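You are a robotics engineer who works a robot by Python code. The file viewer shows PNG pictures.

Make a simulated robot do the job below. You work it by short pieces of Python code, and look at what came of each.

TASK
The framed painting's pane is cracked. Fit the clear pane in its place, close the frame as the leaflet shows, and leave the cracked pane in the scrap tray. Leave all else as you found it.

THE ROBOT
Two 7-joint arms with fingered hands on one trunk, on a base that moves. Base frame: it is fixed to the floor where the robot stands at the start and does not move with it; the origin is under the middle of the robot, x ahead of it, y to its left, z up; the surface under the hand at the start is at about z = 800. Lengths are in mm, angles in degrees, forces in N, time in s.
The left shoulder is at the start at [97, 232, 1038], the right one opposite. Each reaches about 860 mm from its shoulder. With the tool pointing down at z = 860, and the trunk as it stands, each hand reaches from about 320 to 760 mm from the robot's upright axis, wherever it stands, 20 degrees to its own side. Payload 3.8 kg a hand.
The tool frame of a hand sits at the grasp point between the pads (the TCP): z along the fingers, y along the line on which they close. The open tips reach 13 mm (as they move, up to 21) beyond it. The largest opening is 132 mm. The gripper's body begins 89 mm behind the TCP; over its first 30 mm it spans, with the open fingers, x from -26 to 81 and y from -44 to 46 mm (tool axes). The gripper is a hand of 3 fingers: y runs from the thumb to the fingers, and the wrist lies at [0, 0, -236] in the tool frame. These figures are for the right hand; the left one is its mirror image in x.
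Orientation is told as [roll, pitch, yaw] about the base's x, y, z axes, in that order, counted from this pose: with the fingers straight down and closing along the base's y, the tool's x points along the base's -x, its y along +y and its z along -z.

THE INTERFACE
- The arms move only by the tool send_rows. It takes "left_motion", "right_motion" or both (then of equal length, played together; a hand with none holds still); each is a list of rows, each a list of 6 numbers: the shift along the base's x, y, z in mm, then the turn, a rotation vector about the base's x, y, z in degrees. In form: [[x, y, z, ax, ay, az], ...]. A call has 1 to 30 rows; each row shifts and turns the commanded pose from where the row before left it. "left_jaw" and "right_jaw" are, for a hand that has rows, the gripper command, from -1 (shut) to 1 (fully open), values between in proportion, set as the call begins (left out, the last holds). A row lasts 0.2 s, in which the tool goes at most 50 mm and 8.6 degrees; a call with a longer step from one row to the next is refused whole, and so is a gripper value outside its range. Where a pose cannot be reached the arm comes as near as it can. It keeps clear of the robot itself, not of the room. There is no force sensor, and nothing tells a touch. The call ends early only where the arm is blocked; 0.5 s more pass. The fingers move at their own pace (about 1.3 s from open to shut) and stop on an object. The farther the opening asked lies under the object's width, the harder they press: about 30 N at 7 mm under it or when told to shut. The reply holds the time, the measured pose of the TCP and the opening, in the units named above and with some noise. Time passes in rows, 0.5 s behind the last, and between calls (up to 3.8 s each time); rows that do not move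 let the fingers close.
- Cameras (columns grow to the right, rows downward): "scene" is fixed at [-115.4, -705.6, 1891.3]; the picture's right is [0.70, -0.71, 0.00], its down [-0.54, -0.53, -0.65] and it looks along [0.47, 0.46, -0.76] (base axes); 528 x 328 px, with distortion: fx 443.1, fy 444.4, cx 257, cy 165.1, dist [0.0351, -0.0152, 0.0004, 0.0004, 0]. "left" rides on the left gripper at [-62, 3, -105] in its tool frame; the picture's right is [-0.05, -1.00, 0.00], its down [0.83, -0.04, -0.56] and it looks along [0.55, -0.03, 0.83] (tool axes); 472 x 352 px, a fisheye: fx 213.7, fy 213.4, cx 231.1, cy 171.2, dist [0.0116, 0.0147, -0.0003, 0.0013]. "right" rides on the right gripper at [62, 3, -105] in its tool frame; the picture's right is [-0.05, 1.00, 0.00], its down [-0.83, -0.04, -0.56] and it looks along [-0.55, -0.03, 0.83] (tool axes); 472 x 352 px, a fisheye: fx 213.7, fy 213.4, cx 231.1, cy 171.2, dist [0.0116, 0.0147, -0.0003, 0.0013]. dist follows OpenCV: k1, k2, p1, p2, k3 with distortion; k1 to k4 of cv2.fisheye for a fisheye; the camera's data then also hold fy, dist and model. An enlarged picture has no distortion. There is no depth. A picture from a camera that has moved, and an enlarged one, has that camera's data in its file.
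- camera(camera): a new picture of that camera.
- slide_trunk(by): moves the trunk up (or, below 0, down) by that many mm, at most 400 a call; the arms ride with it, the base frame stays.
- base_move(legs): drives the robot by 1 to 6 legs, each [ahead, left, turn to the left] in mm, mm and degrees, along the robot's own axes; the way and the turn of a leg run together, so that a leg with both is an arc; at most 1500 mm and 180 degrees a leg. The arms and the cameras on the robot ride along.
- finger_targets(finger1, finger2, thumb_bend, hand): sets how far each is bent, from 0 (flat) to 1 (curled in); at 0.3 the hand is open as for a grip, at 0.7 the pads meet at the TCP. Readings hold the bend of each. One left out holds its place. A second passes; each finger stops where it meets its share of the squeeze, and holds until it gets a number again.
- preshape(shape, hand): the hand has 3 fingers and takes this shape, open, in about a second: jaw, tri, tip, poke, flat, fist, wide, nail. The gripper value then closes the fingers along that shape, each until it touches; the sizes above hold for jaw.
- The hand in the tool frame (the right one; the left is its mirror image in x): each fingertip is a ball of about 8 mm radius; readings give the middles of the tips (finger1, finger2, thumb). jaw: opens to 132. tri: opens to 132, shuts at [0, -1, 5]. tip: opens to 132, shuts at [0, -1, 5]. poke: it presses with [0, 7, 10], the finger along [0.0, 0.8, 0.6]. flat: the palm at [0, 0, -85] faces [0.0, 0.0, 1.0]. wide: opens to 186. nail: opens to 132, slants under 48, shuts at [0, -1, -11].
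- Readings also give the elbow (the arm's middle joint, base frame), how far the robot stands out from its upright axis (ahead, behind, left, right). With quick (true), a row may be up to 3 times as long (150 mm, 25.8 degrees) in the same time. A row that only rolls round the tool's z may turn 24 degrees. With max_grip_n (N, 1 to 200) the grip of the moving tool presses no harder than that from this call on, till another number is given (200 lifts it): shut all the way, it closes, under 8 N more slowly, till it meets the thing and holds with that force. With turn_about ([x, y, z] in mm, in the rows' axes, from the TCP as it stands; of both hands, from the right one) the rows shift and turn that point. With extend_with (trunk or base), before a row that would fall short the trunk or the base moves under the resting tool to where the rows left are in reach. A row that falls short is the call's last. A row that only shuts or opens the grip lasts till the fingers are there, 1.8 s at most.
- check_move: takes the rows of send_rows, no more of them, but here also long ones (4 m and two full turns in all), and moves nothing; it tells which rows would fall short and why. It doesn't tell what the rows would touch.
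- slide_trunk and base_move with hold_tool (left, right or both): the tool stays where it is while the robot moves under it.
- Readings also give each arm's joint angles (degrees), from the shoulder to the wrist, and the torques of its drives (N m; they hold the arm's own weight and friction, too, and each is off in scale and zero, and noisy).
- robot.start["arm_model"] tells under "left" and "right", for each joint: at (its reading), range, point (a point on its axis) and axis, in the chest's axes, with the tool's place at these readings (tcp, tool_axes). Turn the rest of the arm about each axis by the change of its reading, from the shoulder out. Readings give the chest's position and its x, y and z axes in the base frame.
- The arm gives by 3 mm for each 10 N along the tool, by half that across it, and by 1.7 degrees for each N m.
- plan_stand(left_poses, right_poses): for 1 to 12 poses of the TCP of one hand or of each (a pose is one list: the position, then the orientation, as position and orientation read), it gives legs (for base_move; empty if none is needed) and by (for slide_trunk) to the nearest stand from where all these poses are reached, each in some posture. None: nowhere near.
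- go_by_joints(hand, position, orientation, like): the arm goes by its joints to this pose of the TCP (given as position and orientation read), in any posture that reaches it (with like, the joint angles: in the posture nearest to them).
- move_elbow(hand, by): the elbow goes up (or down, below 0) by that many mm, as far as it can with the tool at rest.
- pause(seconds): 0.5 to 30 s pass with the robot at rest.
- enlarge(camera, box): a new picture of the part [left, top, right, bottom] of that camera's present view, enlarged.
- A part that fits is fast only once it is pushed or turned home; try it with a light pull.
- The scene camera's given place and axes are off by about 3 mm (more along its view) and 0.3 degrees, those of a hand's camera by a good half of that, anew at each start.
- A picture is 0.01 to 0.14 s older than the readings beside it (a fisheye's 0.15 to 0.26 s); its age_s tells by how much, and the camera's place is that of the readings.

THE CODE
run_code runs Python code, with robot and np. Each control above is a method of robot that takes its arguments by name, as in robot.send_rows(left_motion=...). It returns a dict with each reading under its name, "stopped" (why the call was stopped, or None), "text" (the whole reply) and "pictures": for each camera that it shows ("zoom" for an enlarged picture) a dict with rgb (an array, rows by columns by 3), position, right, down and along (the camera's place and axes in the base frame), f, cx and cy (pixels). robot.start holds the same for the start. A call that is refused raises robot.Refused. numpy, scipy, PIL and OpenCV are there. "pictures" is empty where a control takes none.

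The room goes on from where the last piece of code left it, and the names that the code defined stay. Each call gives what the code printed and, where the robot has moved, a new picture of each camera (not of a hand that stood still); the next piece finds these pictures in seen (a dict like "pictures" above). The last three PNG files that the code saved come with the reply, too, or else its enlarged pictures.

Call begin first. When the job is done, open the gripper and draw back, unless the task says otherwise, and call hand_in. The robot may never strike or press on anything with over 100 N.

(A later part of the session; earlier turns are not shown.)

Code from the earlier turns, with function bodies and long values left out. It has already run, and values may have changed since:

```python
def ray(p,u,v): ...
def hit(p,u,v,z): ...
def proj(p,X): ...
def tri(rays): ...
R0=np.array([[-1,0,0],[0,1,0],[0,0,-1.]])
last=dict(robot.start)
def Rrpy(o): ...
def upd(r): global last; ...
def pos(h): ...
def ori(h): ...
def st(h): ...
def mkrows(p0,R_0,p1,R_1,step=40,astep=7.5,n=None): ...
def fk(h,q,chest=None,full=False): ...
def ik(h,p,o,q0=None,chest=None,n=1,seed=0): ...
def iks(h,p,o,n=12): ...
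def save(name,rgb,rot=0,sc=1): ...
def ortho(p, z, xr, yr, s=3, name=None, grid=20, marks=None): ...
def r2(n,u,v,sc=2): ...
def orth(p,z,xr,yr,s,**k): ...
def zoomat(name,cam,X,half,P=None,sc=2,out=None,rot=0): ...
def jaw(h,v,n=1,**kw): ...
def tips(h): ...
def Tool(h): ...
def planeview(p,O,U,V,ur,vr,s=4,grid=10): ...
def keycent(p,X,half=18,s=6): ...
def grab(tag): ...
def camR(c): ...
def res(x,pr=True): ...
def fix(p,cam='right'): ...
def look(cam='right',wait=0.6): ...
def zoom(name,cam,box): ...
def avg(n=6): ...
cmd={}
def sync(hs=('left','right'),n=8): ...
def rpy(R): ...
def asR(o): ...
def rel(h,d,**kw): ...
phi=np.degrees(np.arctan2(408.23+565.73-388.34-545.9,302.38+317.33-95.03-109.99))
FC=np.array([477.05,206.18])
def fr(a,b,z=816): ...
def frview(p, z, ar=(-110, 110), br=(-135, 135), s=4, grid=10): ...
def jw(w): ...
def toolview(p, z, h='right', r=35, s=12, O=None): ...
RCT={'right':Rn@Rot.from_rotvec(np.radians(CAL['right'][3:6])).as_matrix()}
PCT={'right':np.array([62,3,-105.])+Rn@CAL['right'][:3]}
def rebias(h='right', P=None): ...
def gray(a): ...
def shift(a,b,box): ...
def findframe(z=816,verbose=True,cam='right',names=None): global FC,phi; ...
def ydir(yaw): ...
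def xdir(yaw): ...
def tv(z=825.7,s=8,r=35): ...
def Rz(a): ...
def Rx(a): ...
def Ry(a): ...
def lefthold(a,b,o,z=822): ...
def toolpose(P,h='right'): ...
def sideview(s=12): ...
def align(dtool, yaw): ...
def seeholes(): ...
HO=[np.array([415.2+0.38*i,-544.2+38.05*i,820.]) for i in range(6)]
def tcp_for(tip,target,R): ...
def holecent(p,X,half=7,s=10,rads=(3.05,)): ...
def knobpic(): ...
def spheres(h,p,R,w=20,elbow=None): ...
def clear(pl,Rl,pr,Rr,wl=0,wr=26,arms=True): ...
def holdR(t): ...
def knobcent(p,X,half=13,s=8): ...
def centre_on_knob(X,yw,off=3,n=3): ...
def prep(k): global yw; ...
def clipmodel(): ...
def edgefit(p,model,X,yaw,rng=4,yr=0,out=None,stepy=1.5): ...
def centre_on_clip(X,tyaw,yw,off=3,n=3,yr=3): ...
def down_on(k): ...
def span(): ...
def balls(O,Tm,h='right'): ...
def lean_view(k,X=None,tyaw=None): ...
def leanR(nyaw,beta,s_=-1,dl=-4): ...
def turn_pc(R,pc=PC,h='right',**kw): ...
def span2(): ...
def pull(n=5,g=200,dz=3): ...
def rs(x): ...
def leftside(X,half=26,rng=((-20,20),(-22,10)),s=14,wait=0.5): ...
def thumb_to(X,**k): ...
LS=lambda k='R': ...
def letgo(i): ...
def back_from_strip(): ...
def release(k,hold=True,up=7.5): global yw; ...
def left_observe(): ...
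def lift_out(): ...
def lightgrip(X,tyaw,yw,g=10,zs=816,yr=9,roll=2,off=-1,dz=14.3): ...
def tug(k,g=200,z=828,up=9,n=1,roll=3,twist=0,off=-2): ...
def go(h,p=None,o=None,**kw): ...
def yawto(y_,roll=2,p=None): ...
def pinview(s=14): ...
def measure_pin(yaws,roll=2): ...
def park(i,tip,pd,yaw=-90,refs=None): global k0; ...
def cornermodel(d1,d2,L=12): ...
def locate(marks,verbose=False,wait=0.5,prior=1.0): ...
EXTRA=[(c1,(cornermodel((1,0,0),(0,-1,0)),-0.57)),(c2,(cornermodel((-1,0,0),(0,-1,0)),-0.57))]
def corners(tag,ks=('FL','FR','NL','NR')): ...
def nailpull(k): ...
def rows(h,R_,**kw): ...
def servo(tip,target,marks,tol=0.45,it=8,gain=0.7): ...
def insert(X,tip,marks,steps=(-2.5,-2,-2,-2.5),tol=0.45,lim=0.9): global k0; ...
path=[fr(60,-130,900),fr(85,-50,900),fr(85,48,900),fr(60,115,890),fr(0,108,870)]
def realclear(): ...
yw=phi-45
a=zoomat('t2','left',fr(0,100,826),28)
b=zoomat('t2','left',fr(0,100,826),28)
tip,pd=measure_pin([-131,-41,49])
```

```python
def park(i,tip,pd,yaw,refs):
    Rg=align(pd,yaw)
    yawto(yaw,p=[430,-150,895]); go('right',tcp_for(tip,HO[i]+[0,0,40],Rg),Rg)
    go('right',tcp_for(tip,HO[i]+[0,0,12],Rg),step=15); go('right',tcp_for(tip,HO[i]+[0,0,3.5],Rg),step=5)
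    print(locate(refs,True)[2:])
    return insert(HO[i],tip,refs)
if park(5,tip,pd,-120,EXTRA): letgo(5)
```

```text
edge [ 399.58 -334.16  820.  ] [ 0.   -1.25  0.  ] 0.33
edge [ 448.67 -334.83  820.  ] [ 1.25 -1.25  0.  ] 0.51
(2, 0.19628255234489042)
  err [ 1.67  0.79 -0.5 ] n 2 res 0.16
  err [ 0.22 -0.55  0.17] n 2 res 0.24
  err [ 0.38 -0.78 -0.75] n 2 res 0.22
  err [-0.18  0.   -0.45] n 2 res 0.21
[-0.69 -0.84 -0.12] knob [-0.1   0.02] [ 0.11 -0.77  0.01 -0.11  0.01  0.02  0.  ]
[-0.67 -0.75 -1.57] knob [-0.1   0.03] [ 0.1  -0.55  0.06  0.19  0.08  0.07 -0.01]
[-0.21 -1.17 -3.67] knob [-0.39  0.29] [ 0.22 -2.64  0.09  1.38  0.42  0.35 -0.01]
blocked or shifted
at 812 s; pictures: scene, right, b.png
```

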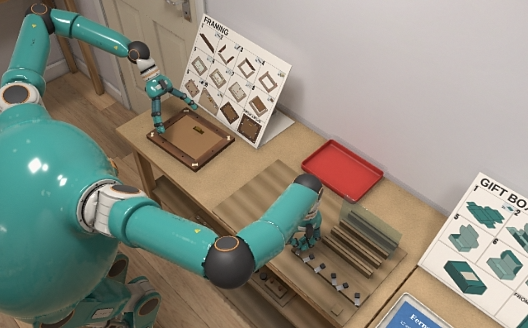

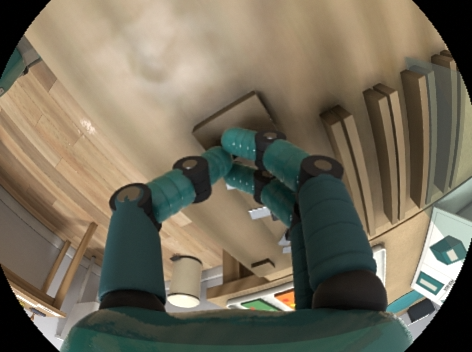

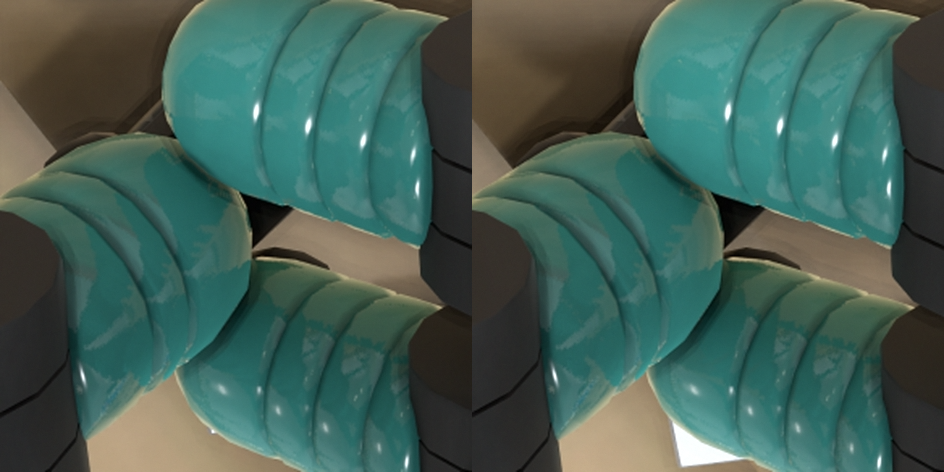

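```python
print(last['right_joint torques'])
rel('right',[0.3,0.8,-1]); O,Tm,n,e=locate(EXTRA); print(O+Tm@tip-HO[5],last['right_joint torques'])
rel('right',[0,0,-1.5]); O,Tm,n,e=locate(EXTRA); print(O+Tm@tip-HO[5],last['right_joint torques'])
if (O+Tm@tip-HO[5])[2]<-4.8: letgo(5)
```

```text
[4.49, 11.57, 4.67, -0.6, 0.42, 0.51, 0.04]
[-0.2  -0.72 -4.02] [4.31, 10.91, 4.54, 0.32, 0.72, 0.6, 0.05]
[-0.26 -0.85 -5.2 ] [4.34, 11.24, 4.62, -0.13, 0.63, 0.5, 0.04]
at 817 s; pictures: scene, right, b.png
```

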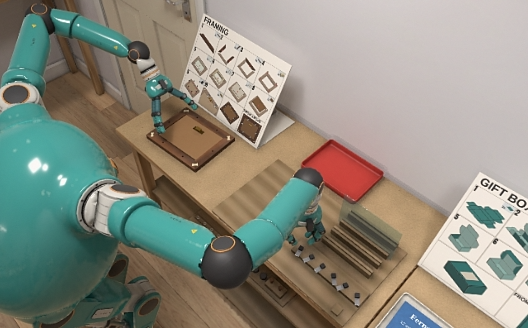

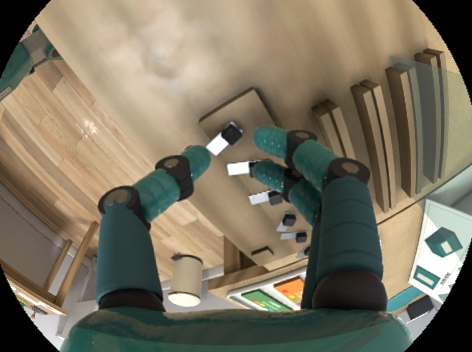

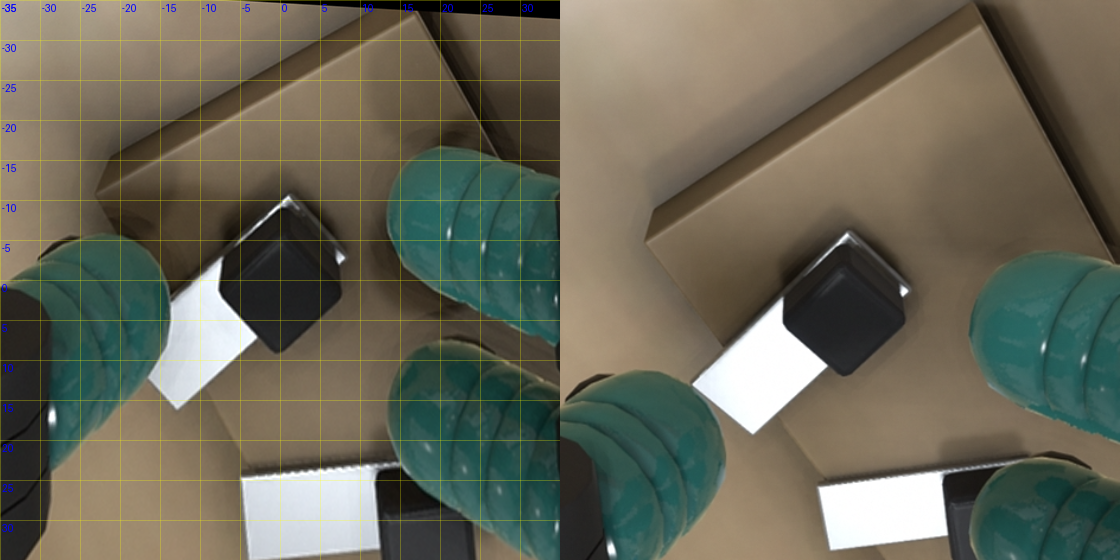

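```python
back_from_strip(); go('left',[440,400,920],[0,20,45])
go('right',[400,170,900],[0,0,5],jaw=1); findframe()
def hangermodel():
    pts=[];tan=[]
    def seg(a,b,n):
        a=np.array(a,float);b=np.array(b,float)
        for t in np.linspace(0,1,n): pts.append(a+(b-a)*t); tan.append((b-a)/np.linalg.norm(b-a))
    for s_ in(-1,1):
        seg((6*s_,-9,8.6),(6*s_,9,8.6),10); seg((-5,10*s_,8.6),(5,10*s_,8.6),7); seg((-6,22*s_,0.8),(6,22*s_,0.8),8)
        seg((7*s_,14,0.8),(7*s_,21,0.8),5); seg((7*s_,-14,0.8),(7*s_,-21,0.8),5)
    return np.array(pts),np.array(tan)
HM=hangermodel(); yw=phi+90
go('right',fr(37,0,870),Rz(yw),jaw=jw(32)); go('right',fr(37,0,842),step=10)
def see_hanger(X,tyaw,yr=3,rng=4):
    P=look(); a=zoomat('t','right',X+[0,0,4],58,P); c,ya,sc=edgefit(a,HM,X,tyaw,yr=yr,rng=rng,out='b',stepy=0.5); Tm=camR(P)@RCT['right'].T; O=np.array(P['position'])-Tm@PCT['right']
    print('hanger',c,round(ya,1),'%.2f'%sc,'rel',c-O); return c,ya,O,Tm
c,ya,O,Tm=see_hanger(fr(37,0,815.3),phi)
```

```text
NR [411.68  90.69 816.  ] 148
NL [395.36 297.25 816.  ] 83
FR [570.36 100.84 816.  ] 149
FL [556.92 309.51 816.  ] 152
frame [484.45 199.95] 3.66 n 3 scale 1.0045
hanger [523.38 203.82 815.3 ] 4.2 0.36 rel [  2.38  -1.48 -27.22]
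at 830 s; pictures: scene, right, left, b.png
```

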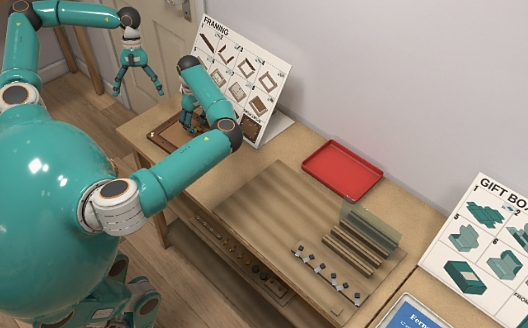

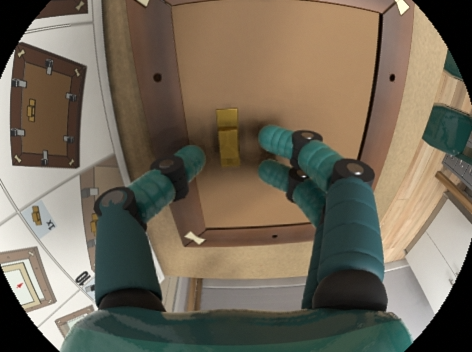

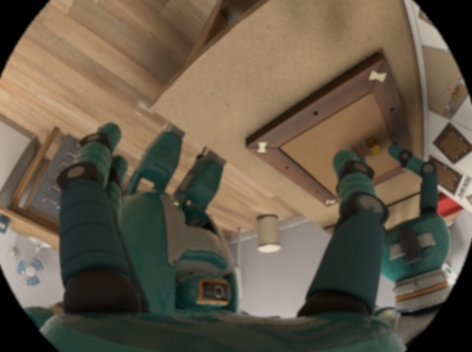

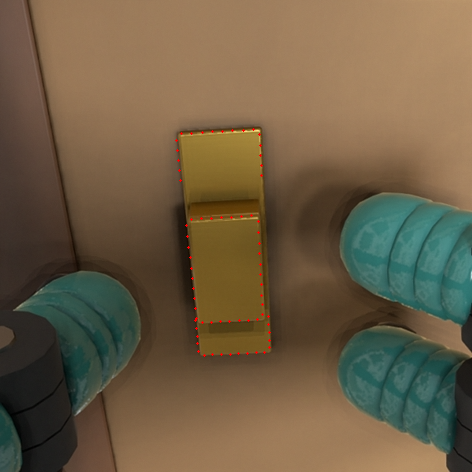

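```python
go('left',[470,350,880],[0,38,93.5])
go('right',cmd['right'][0]+np.r_[(c-O)[:2],0]*0.85,Rz(ya+90)@Rx(2)); c,ya,O,Tm=see_hanger(c,ya,yr=1)
t0=np.array(last['right_joint torques']); dt=lambda: np.array(last['right_joint torques'])-t0
rel('right',[0,0,829.3-cmd['right'][0][2]],step=4); look(); print(pos('right'),dt())
jaw('right',-1,max_grip_n=10); print(pos('right'),dt(),last['right_fingertips'],span())
rel('right',[0,0,10],step=2.5); look(); print(pos('right'),dt(),last['right_fingertips'],span())
a=zoomat('t2','left',fr(0,0,826),100); save('a',a['rgb'],180,2)
a=zoomat('t2','left',fr(37,0,834),30); save('b',a['rgb'],180,1.5)
```

```text
hanger [522.38 204.32 815.3 ] 4.2 0.34 rel [  1.29   0.13 -27.93]
[523.8 203.1 831.1] [ 0.3  -0.95 -0.04  0.06  0.02 -0.04 -0.01]
[524.  203.  831.5] [-0.19 -1.06 -0.14  0.15  0.14 -0.08  0.  ] [[11.9, 13.1, 4.4], [-11.8, 12.7, 5.6], [-0.9, -10.6, 3.8]] 23.5
[523.9 204.2 841.1] [ 0.33 -1.02  0.13  0.05 -0.01  0.01 -0.01] [[11.8, 7.0, 5.0], [-12.5, 7.4, 3.5], [-0.1, -3.8, 2.3]] 11.0
at 838 s; pictures: scene, right, left, a.png, b.png
```

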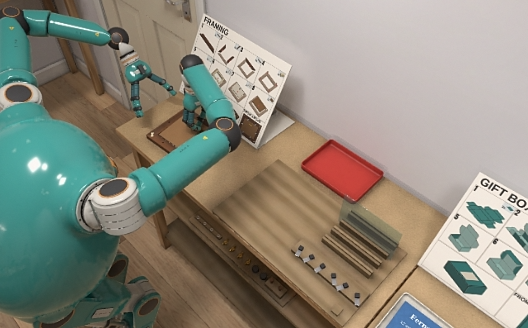

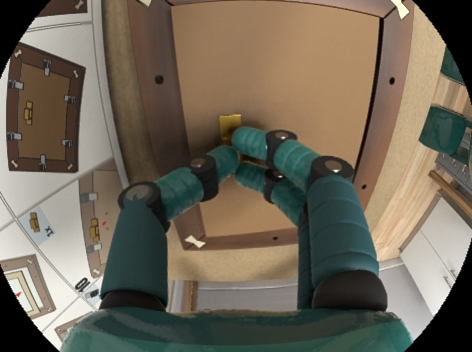

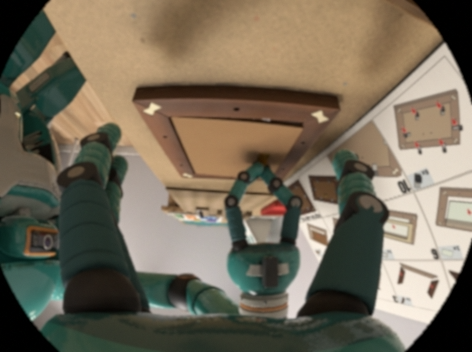

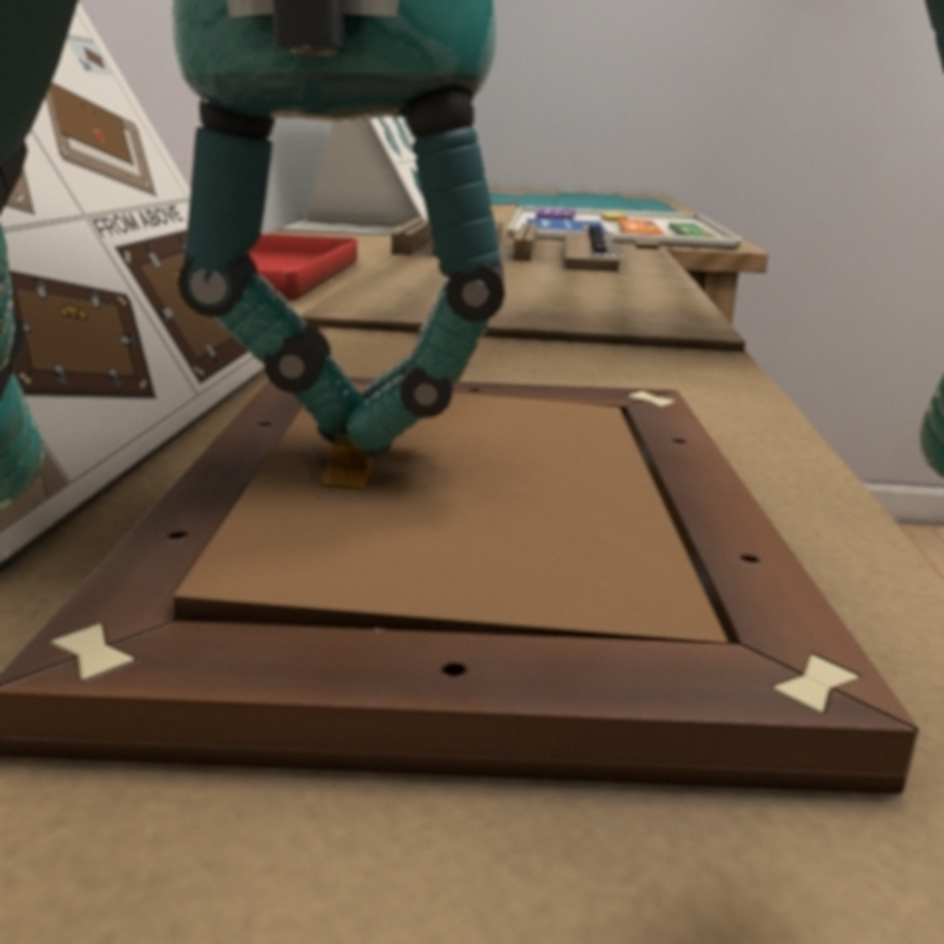

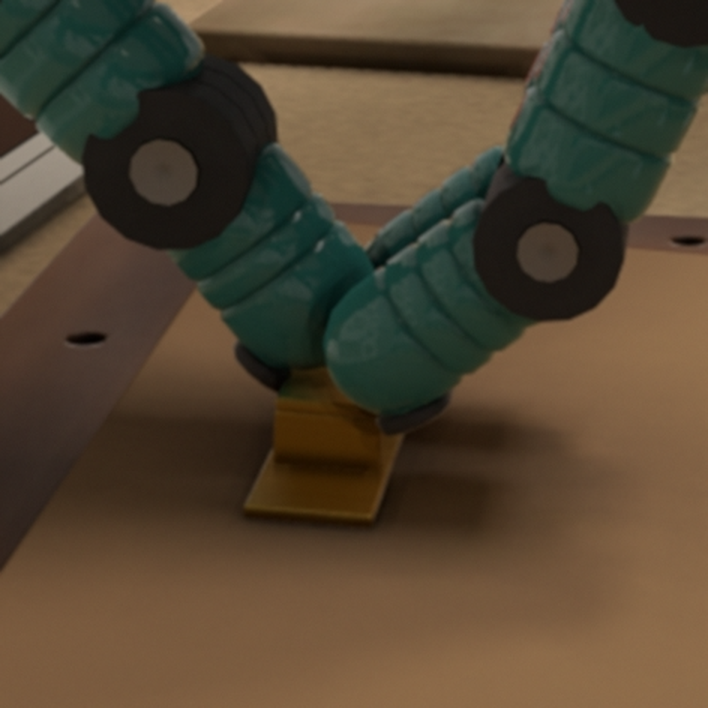

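```python
jaw('right',-1,max_grip_n=200,n=3); look(); print(last['right_fingertips'],span()); ims=[]
for i in range(3):
    rel('right',[0,0,5],step=2.5); look(); print(pos('right'),dt(),last['right_fingertips'],span())
    ims.append(np.hstack([zoomat('t2','left',fr(0,0,826),90)['rgb'],zoomat('t2','left',pos('right')+[0,0,-10],24)['rgb']]))
    if span()<6: break
save('a',np.vstack(ims[::-1]),180,1)
```

```text
[[12.1, 6.0, 3.9], [-11.6, 6.8, 4.3], [0.6, -1.0, 1.2]] 7.4
[525.6 202.6 844.1] [ 0.15 -1.21 -0.1   0.07  0.02 -0.02 -0.02] [[11.9, 1.9, 2.9], [-12.0, 1.8, 3.4], [-0.2, 2.1, 0.0]] -0.25
at 843 s; pictures: scene, right, a.png
```

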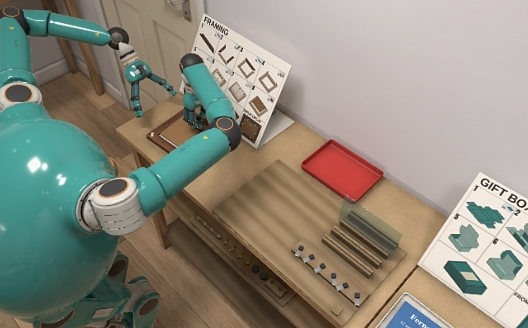

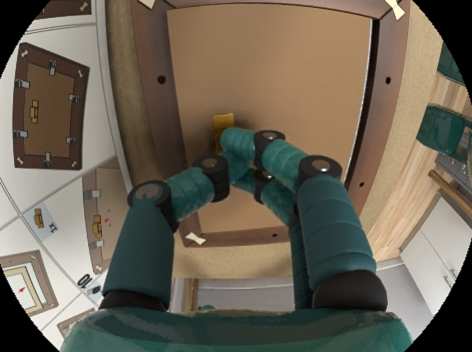

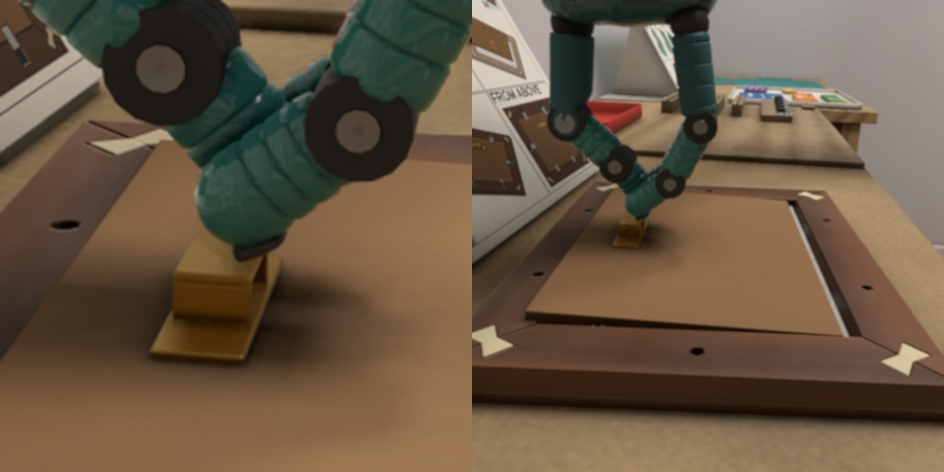

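```python
rel('right',[0,0,40],step=15); go('right',[400,170,900],[0,0,5],jaw=1); findframe()
zz=zoom('F1','right',[110,60,380,290]); save('a',frview(zz,816,s=3.5))
go('left',[330,420,920],[0,10,30]); go('left',[250,400,880],[0,-10,-10]); look('left'); st('left')
```

```text
NR [412.18  93.   816.  ] 147
NL [396.71 299.8  816.  ] 119
FR [569.95 103.59 816.  ] 147
FL [556.19 311.42 816.  ] 150
frame [484.16 202.2 ] 3.82 n 3 scale 1.0003
!! off by [58.7 17.3 31.7]
['left hand out of reach, approached as far as the arm can: row 2 (row 2: joint 4 at its end (1 is at the shoulder); short by 7.0 mm and 3.0 degrees)'] angle err 32.72670909069555
Traceback (most recent call last):
  File "code92", line 4, in <module>
    go('left',[330,420,920],[0,10,30]); go('left',[250,400,880],[0,-10,-10]); look('left'); st('left')
                                        ~~^^^^^^^^^^^^^^^^^^^^^^^^^^^^^^^^^^
  File "code74", line 9, in go
    print([l for l in r['text'].split('\n') if 'short' in l], 'angle err',ea); cmd[h]=[pos(h),Rrpy(ori(h))]; raise RuntimeError('fell short')
                                                                                                             ^^^^^^^^^^^^^^^^^^^^^^^^^^^^^^^^
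RuntimeError: fell short
at 853 s; pictures: scene, right, left, a.png
```

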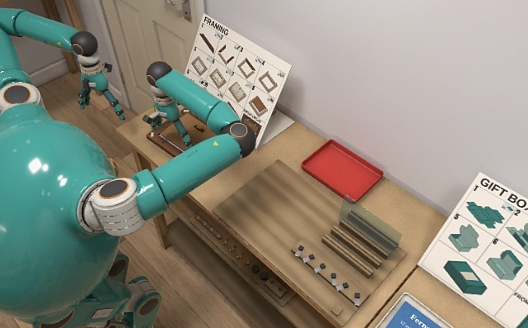

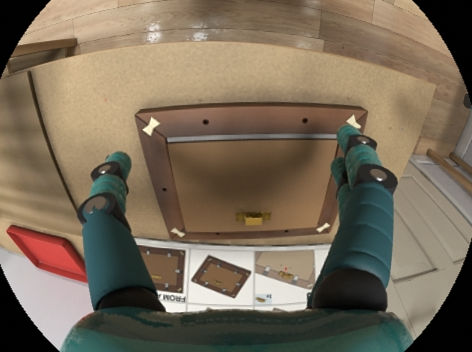

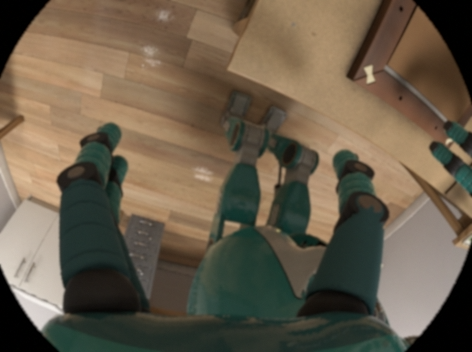

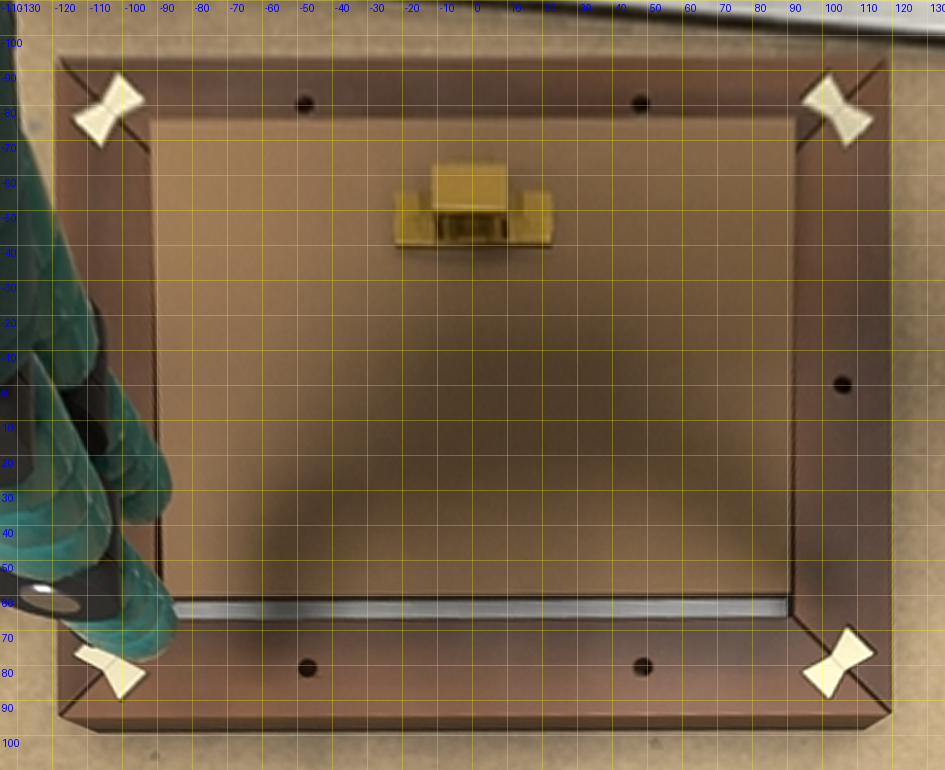

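```python
go('left',[400,430,920],[0,0,0])
def pictrack(X,half=30,cam='right'):
    P=look(cam,0.5); return zoomat('t',cam,X,half,P)
def touchdown(h,zmin,j,thr,step=0.8,verbose=True,t0=None):
    """go down till the torque combination j (dict joint->weight) drops by thr"""
    f=lambda: sum(w*last[h+'_joint torques'][i] for i,w in j.items())
    look(h); t0=f() if t0 is None else t0
    while cmd[h][0][2]>zmin:
        rel(h,[0,0,-step]); d=f()-t0
        if verbose: print('  z',cmd[h][0][2].round(1),pos(h)[2],round(d,2))
        if d<-thr: return True
    return False
jaw('right',jw(120)); go('right',fr(5,0,870),[0,0,phi]); go('right',fr(5,0,835),step=10); tips('right')
def hangerpos():
    P=look(); a=zoomat('t','right',Xh,50,P); c,ya,sc=edgefit(a,HM,Xh,phi,yr=2,rng=6,out='b',stepy=0.5); q=Rz(-phi)@(c-fr(0,0,0)); print('hanger in frame axes',q,round(ya-phi,1),'%.2f'%sc); return q
Xh=fr(44,0,818); hangerpos()
touchdown('right',827,{0:1,2:1},1.8)
```

```text
right jaw w 119.0 bend [0.34, 0.34, 0.34] [[12.7, 66.9, 5.7], [-12.3, 67.9, 4.8], [0.0, -68.3, 4.1]]
hanger in frame axes [ 44.96  -0.57 818.  ] 0.0 0.44
  z 834.2 834.1 -0.23
  z 833.4 834.0 0.16
  z 832.6 833.1 -0.34
  z 831.8 831.4 -0.2
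  z 831.0 832.4 0.45
  z 830.2 831.1 -0.38
  z 829.4 830.8 -1.2
  z 828.6 830.7 -1.84
at 862 s; pictures: scene, right, left, b.png
```

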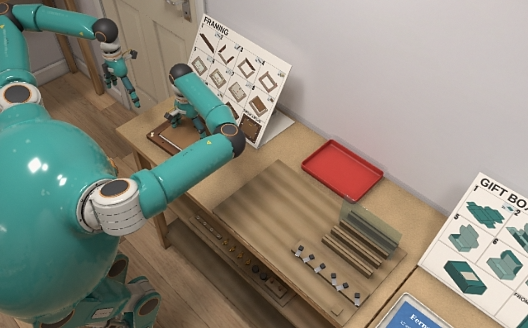

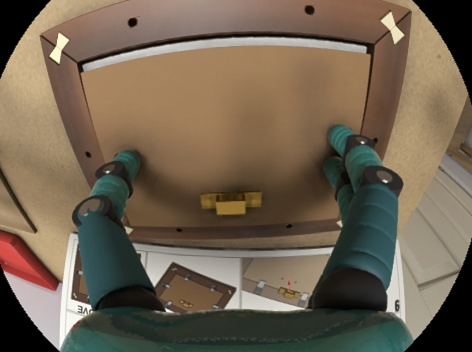

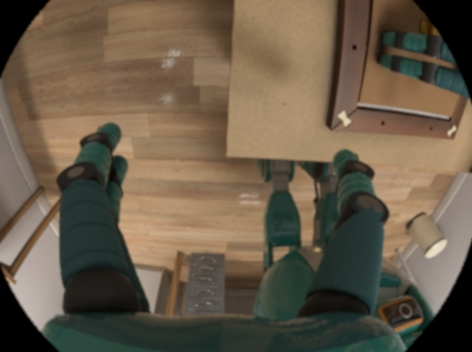

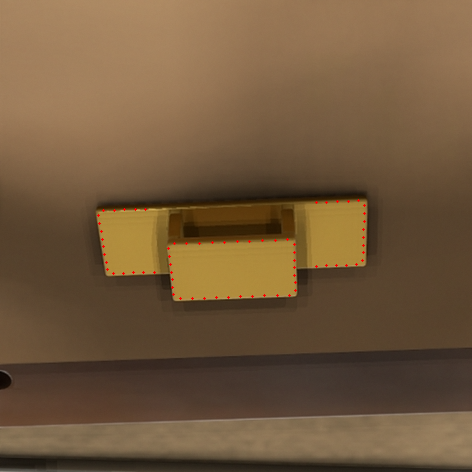

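```python
da=fr(1,0)-fr(0,0)
for i in range(3):
    rel('right',-3*da,step=1.5); print(pos('right'),last['right_joint torques']); Xh=Xh-2.5*da; hangerpos()
zz=zoom('F1','right',[60,0,420,290]); save('a',frview(zz,816,s=3.5))
```

```text
[486.  204.2 830.9] [10.86, 5.25, 4.21, 1.53, 0.25, 0.08, 0.02]
hanger in frame axes [ 45.92  -1.3  818.  ] 0.0 0.41
[484.7 204.7 830.9] [10.98, 5.55, 4.24, 1.45, 0.18, -0.07, 0.03]
hanger in frame axes [ 44.49  -0.37 818.  ] 0.5 0.40
[480.5 202.9 831.1] [11.0, 5.3, 4.31, 1.51, 0.16, 0.16, 0.03]
hanger in frame axes [ 34.19  -0.85 818.  ] 0.5 0.24
at 867 s; pictures: scene, right, b.png, a.png
```

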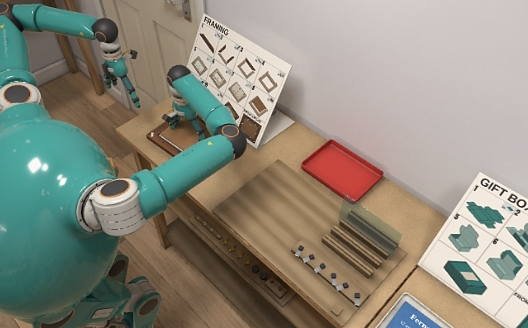

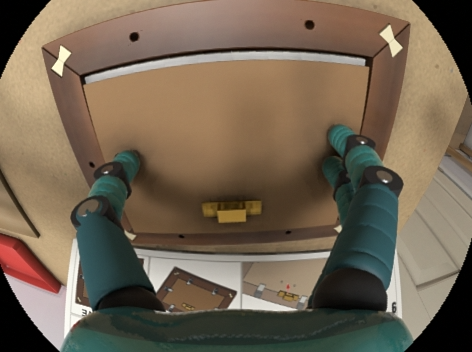

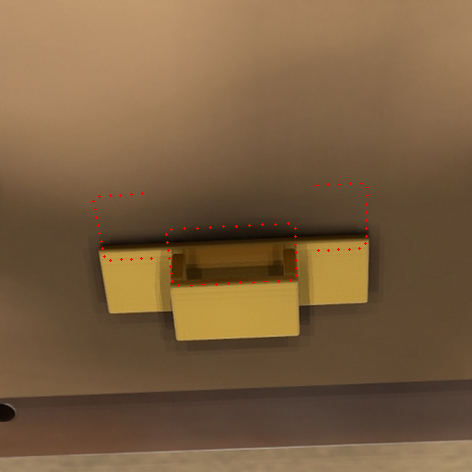

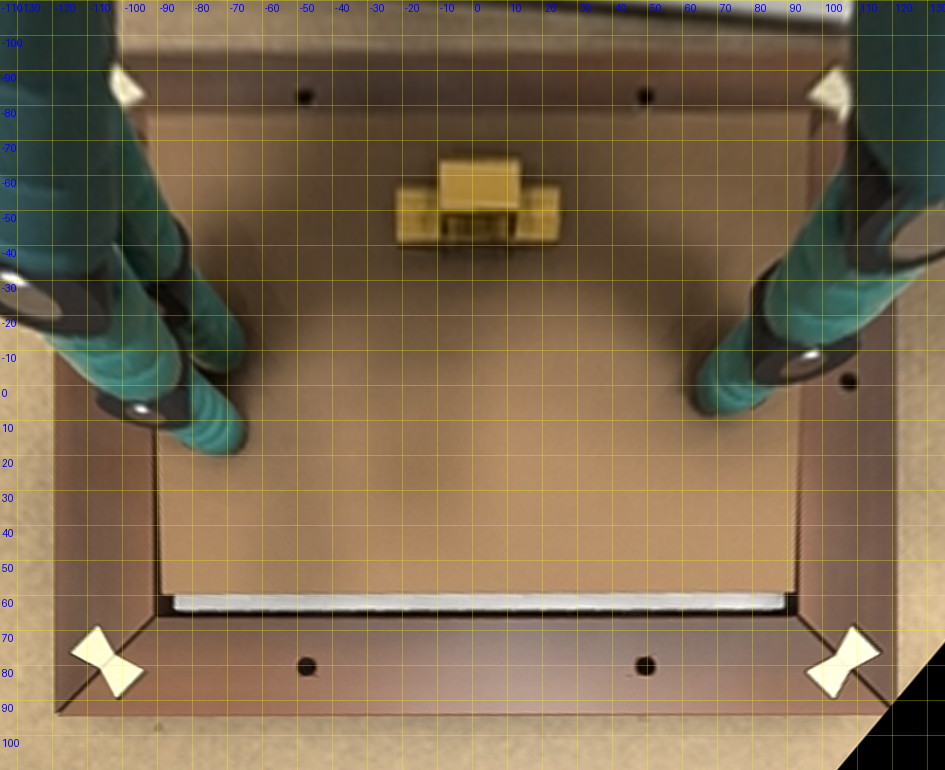

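```python
def jac(h):
    q=np.array(last[h+'_joint angles'],float); P0,_=fk(h,q); J=[]
    for i in range(7):
        d=np.zeros(7); d[i]=0.01; J.append((fk(h,q+d)[0]-P0)/np.radians(0.01)/1000)
    return np.array(J)
SIG=np.array([0.3,0.45,0.2,0.3,0.03,0.04,0.03])
def force(h,t0):
    """force that the tool exerts, from torque changes"""
    dt=np.array(last[h+'_joint torques'])-t0; J=jac(h)
    return np.linalg.lstsq(J/SIG[:,None],dt/SIG,rcond=None)[0]
def tq(h,n=3):
    a=[]
    for i in range(n): upd(robot.pause(seconds=0.5)); a.append(last[h+'_joint torques'])
    last[h+'_joint torques']=list(np.mean(a,0)); return np.mean(a,0)
go('right',fr(10,0,836),step=3); t0=tq('right')
go('left',[420,390,880],[0,30,70]); 
go('right',fr(10,0,825),step=2); tq('right'); print(pos('right'),force('right',t0),last['right_fingertips'])
a=zoomat('t2','left',fr(10,68,826),34); save('a',a['rgb'],180,1.5)
Xh=fr(45,0,818)
for i in range(4):
    rel('right',-3*da,step=1.5); tq('right',1); print(pos('right'),force('right',t0)); hangerpos()
```

```text
!! off by [0.27 2.53 5.1 ]
[494.4 205.  829.9] [-0.43  0.01 -7.46] [[11.7, 68.0, 6.2], [-12.8, 68.1, 5.2], [-0.5, -68.8, 3.5]]
!! off by [-0.04  2.63  5.8 ]
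[490.9 205.5 830.4] [-1.69 -0.02 -5.7 ]
hanger in frame axes [ 44.68  -0.98 818.  ] 0.0 0.41
!! off by [0.85 2.93 5.7 ]
[488.9 205.3 830.4] [-2.31 -1.   -6.68]
hanger in frame axes [ 44.85  -2.24 818.  ] 0.0 0.38
!! off by [0.15 2.23 5.6 ]
[485.2 204.4 830.6] [-1.94 -0.55 -7.33]
hanger in frame axes [ 40.66  -1.21 818.  ] 0.0 0.47
!! off by [1.14 2.63 5.4 ]
[483.2 204.6 830.4] [-2.2  -1.46 -6.63]
hanger in frame axes [ 41.91  -1.3  818.  ] 0.5 0.42
at 884 s; pictures: scene, right, left, a.png, b.png
```

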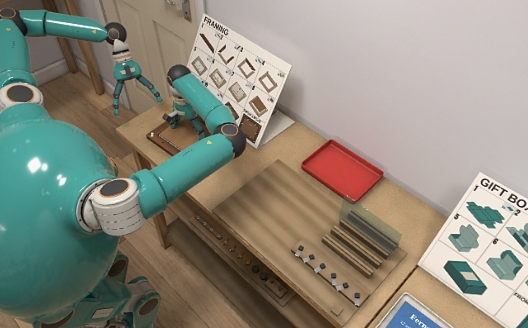

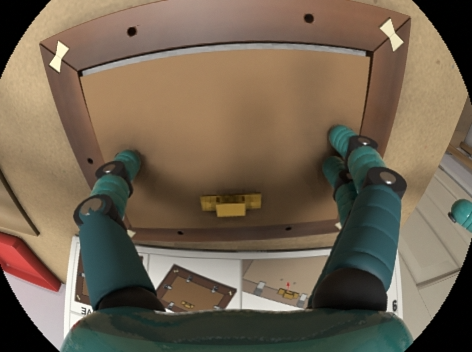

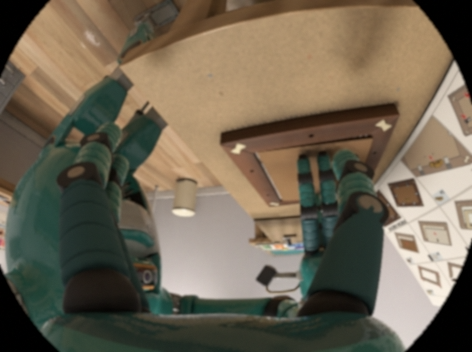

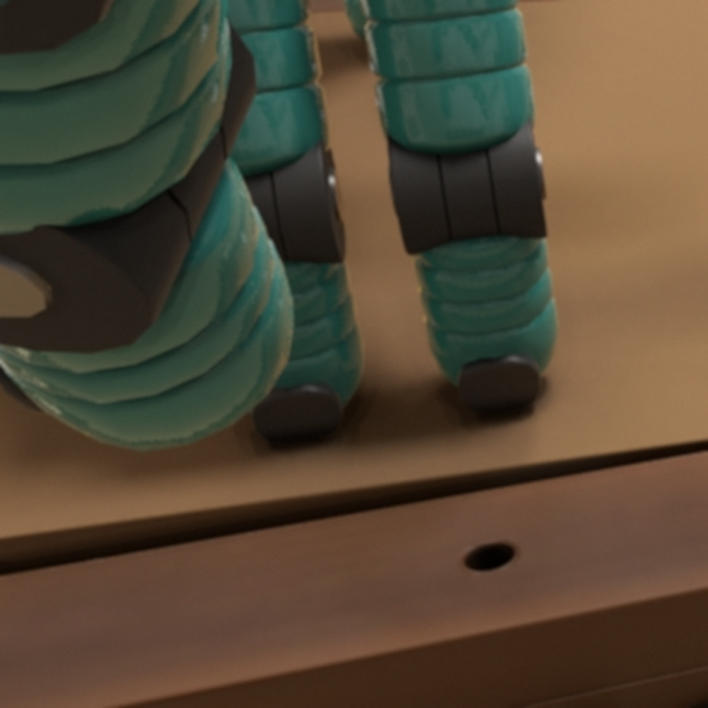

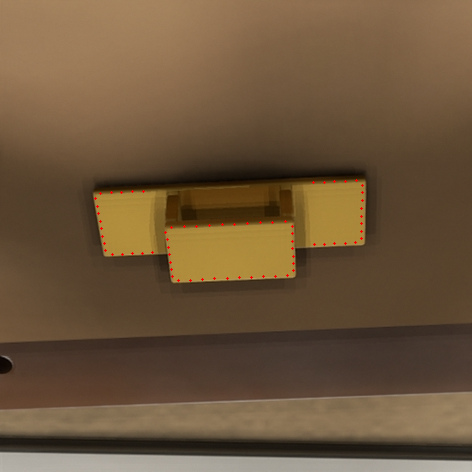

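```python
rel('right',[0,0,25],step=6); jaw('right',1); look(); rebias(); th=np.array([0,-75,4.2]); Rt=Rz(phi)@Rx(4)
go('right',tcp_for(th,fr(10,0,840),Rt),Rt); go('right',tcp_for(th,fr(10,0,830),Rt),step=4); t0=tq('right')
for z in (827,825,823):
    go('right',tcp_for(th,fr(10,0,z),Rt),step=2); tq('right',2); print(z,force('right',t0),last['right_fingertips'])
for i in range(4):
    rel('right',-3*da,step=1.5); tq('right',1); print(pos('right'),force('right',t0))
rel('right',[0,0,30],step=6); go('right',[400,200,900],[0,0,5]); findframe(); zz=zoom('F1','right',[100,60,370,290]); save('a',frview(zz,816,s=3.5))
```

```text
827 [ 0.01 -0.03 -0.2 ] [[12.4, 73.6, 6.1], [-12.5, 73.8, 4.6], [-0.4, -75.2, 3.6]]
825 [ 0.01  0.14 -0.53] [[12.4, 73.6, 6.1], [-12.5, 73.8, 4.6], [-0.4, -75.2, 3.6]]
823 [ 0.08  0.99 -2.44] [[12.4, 73.6, 6.1], [-12.5, 73.8, 4.6], [0.7, -74.5, 4.1]]
[488.1 276.  834.4] [-0.96  1.81 -3.88]
[485.6 275.7 833.1] [ 0.02  0.14 -1.08]
[481.  276.4 832.1] [ 0.03  0.38 -0.37]
[477.1 276.4 833.7] [-0.    0.17 -0.35]
NR [411.72  92.07 816.  ] 147
NL [397.91 299.41 816.  ] 148
FR [569.39 102.91 816.  ] 148
FL [554.96 310.01 816.  ] 148
frame [483.5 201.1] 3.9 n 4 scale 0.9974
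at 904 s; pictures: scene, right, a.png
```

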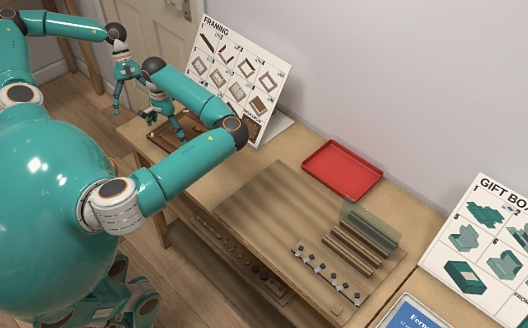

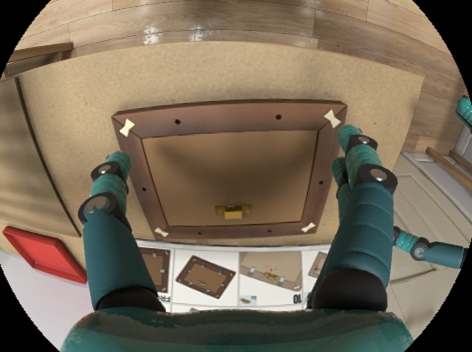

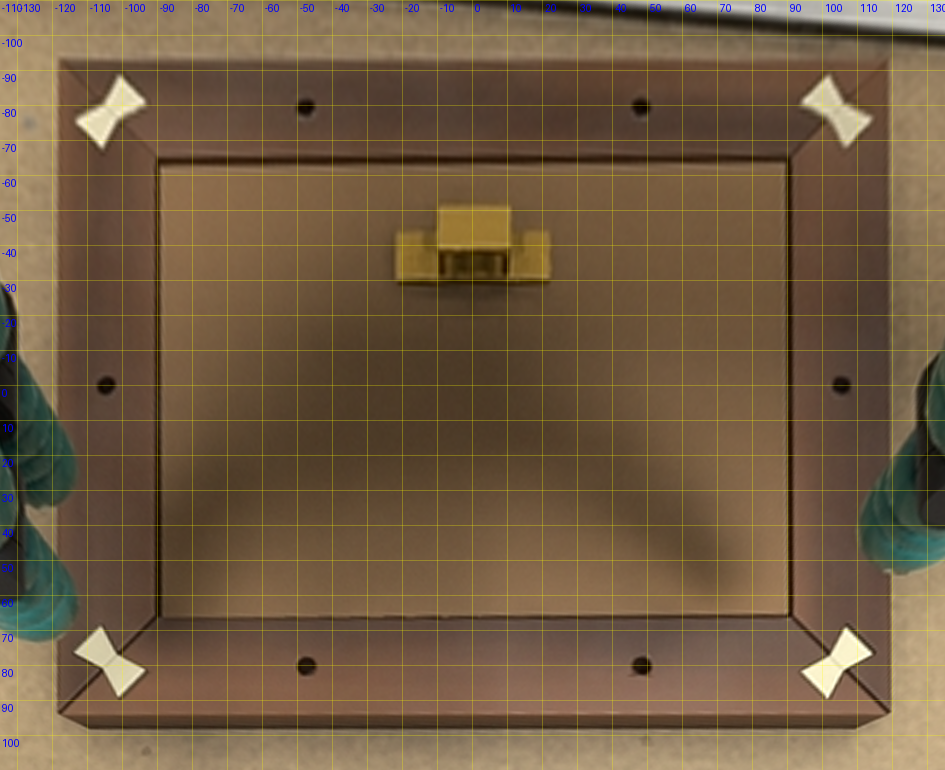

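```python
go('right',[380,120,900],[0,0,0]); P=look(); a=zoom('e','right',[60,0,400,200]); save('a',orth(a,800,(300,420),(-20,280),4,grid=10))
def Taxes(z,y):
    z=np.array(z,float); z/=np.linalg.norm(z); y=np.array(y,float); y=y-z*(y@z); y/=np.linalg.norm(y); return np.array([np.cross(y,z),y,z]).T@R0
def pushR(lean=40,yaw=-15):
    l=np.radians(lean); return Rz(yaw)@Taxes([np.sin(l),0,np.cos(l)],[-np.cos(l),0,np.sin(l)])
Rp=pushR(); pp=tcp_for(np.array([0,-10,4.]),[320,180,800],Rp); print(pp,rpy(Rp))
r=robot.plan_stand(left_poses=[list(pp)+list(rpy(Rp)),list(pp-[0,0,40])+list(rpy(Rp))]); print(r['text'])
r=robot.plan_stand(left_poses=[list(pp)+list(rpy(Rp))],right_poses=[[400,70,830,0,0,-27]]); print(r['text'])
print(last['trunk travel left (down, up)'],last['chest position'],last['chest axes'],last['robot x, y, heading'],last['stands out'])
```

```text
[310.12 182.65 803.36] [ 140.    0. -105.]
legs: []
by: -100.0
legs: []
by: 0.0
[-375.0, 107.0] [40.4, 151.9, 1076.0] [[0.8939, -0.0014, -0.4483], [0.0015, 1.0, -0.0001], [0.4483, -0.0006, 0.8939]] [3.0, 150.8, -0.2] [515.0, 280.0, 598.0, 388.0]
at 906 s; pictures: scene, right, a.png
```

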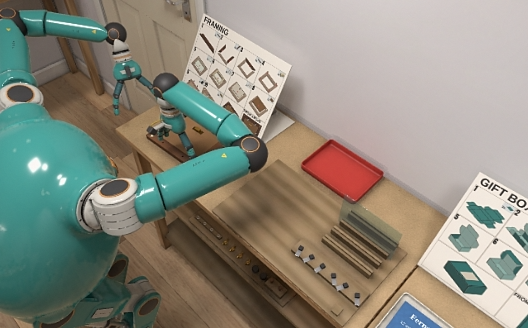

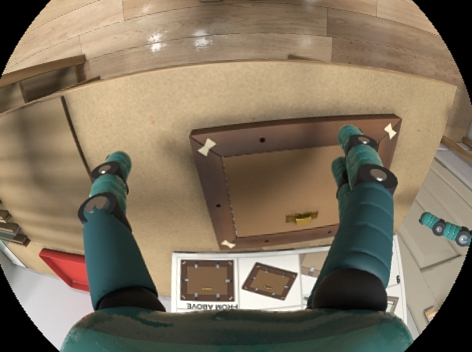

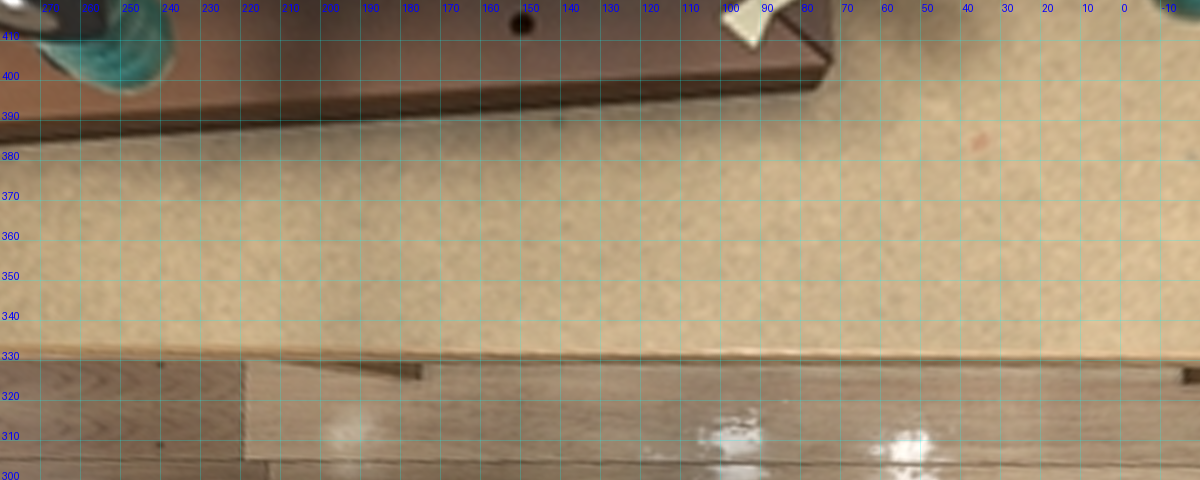

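```python
def chest_at(bx,by,dz=0):
    # from three measured trunk heights
    zs=[1024.4,1076,1169.3]; z=1076+dz
    x=np.polyval(np.polyfit(zs,[51.6,37.4,-4.8],2),z); pt=np.polyval(np.polyfit(zs,[30.9,26.6,11.6],2),z)
    if z<1024: x=51.6+ (1024-z)*0.1; pt=31+(1024-z)*0.03
    return np.array([bx+x,by,z]),Ry(pt)
def best(h,p,R,ch,n=8):
    out=[x for x in ik(h,np.array(p,float),R,chest=ch,n=n) if x[0]<1.5]
    return sorted(out,key=lambda x:-x[1])
for bx,by,dz in[(-150,50,0),(-220,50,0),(-150,50,-100),(-220,50,-100),(-150,-20,-50)]:
    ch=chest_at(bx,by,dz); print(bx,by,dz)
    for e,m,q,el in best('left',pp,Rp,ch)[:3]: print('   L',round(m),q.round(0),el.round(0))
    e,m,q,el=ik('right',np.array([400,70,830.]),[0,0,-27],chest=ch)[0]; print('   R',round(e),round(m),q.round(0))
```

```text
-150 50 0
   L 36 [ 23.  13. -22.  80.  17.  69. -12.] [-81. 342. 745.]
   L 27 [ 41.  34. -62.  81.  57.  88. -37.] [ 23. 426. 790.]
   L 25 [  42.   35.  -64.   81. -121.  -90.  142.] [ 31. 428. 794.]
   R 0 35 [120.  32. -88.  74.  99. -80.   4.]
-220 50 0
   L 39 [ 35.  16. -26.  68.  26.  72. -14.] [-75. 344. 755.]
   L 38 [ 35.  15. -25.  68.  25.  72. -13.] [-77. 342. 754.]
   L 33 [ 44.  27. -49.  68.  51.  82. -26.] [-29. 387. 781.]
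   R 0 31 [119.  22. -86.  46. 100. -84. -14.]
-150 50 -100
   L 37 [ 22.  18. -22. 107.  23.  52. -21.] [-94. 372. 650.]
   L 37 [ 27.  28. -32. 107.  39.  58. -34.] [-59. 418. 664.]
   L 36 [ 38.  42. -50. 108.  57.  72. -48.] [ 10. 467. 700.]
   R 0 27 [135.  38. -86.  78. 106. -88.   6.]
-220 50 -100
   L 43 [ 48.  41. -50.  97.  63.  72. -43.] [ -8. 451. 709.]
   L 43 [ 34.  20. -21.  96.  29.  52. -21.] [-95. 370. 650.]
   L 42 [ 48.  41. -51.  97.  63.  73. -43.] [ -7. 452. 710.]
   R 0 25 [135.  29. -87.  53. 107. -90. -10.]
-150 -20 -50
   L 46 [ 19.  23. -17.  96.  22.  62. -10.] [-101.  331.  709.]
   L 46 [ 25.  35. -31.  97.  40.  69. -23.] [-64. 383. 732.]
   L 34 [ 34.  46. -49.  97.  55.  81. -35.] [ -7. 422. 766.]
   R 0 30 [130.  23. -86.  64. 103. -85.   5.]
at 906 s; pictures: none, as the robot has not moved
```

```python
def resync(P=None):
    look(); 
    for h in('left','right'): cmd[h]=[pos(h),Rrpy(ori(h))]
    rebias()
go('left',[480,400,920],[0,0,60]); go('right',[470,100,910],[0,0,0])
upd(robot.base_move(legs=[[-70,30,0]])); resync(); print(last['robot x, y, heading']); 
go('right',[400,200,900],[0,0,5]); findframe()
def clamp_pose(h,gap,z=816.8,FC_=None,phi_=None):
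    FC_=FC if FC_ is None else FC_; phi_=phi if phi_ is None else phi_
    sg=-1 if h=='right' else 1            # side of the frame (b sign)
    d=-sg*np.degrees(np.arctan2(11,149)); Rl=Rz(90+d); Tm=Rl@R0
    t=Tm@np.array([0,-75,4.]); f=Tm@np.array([12.*sg,74,5.])
    b=sg*(119+gap+9)-t[1]; chk=sg*(b+f[1])-8-119
    p=Rz(phi_)@np.array([0,b,0])+np.r_[FC_,z]
    return p,Rz(phi_)@Rl,chk
for h in('left','right'):
    p,R_,chk=clamp_pose(h,5); print(h,p,rpy(R_),chk,ik(h,p,R_)[0][:3]); p,R_,chk=clamp_pose(h,0,FC_=[376,200],phi_=-27); print(h,p,rpy(R_),ik(h,p,R_)[0][:3])
```

```text
[-67.0, 181.2, -0.1]
NR [412.69  91.22 816.  ] 148
NL [398.83 299.21 816.  ] 148
FR [570.86 101.98 816.  ] 149
FL [556.28 309.8  816.  ] 149
frame [484.67 200.55] 3.9 n 4 scale 1.0005
left [475.25 338.75 816.8 ] [ 0.    0.   89.67] 5.002714013550303 (np.float64(0.0001758822388282738), np.float64(39.164434232903574), array([114.8 ,  60.06, -90.33,  95.04, -82.78,  75.84,  58.52]))
left [436.62 318.97 816.8 ] [ 0.    0.   58.78] (np.float64(0.0001607216054524447), np.float64(39.604021386704886), array([115.23,  60.78, -90.08, 104.01, -84.5 ,  75.4 ,  36.14]))
right [494.08  62.35 816.8 ] [ 0.    0.   98.12] 5.002714013550303 (np.float64(0.0005250467470410127), np.float64(36.3354797445824), array([ 113.92,   52.09,  -86.92,   87.2 ,   96.3 ,  -78.66, -128.98]))
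right [315.38  81.03 816.8 ] [ 0.    0.   67.22] (np.float64(0.0072582333927109135), np.float64(16.314134336180956), array([114.59,  59.65, -87.33, 127.69,  89.77, -76.59, -64.37]))
at 912 s; pictures: scene, right, left, 1815_zoom.png, 1816_zoom.png, 1817_zoom.png
```

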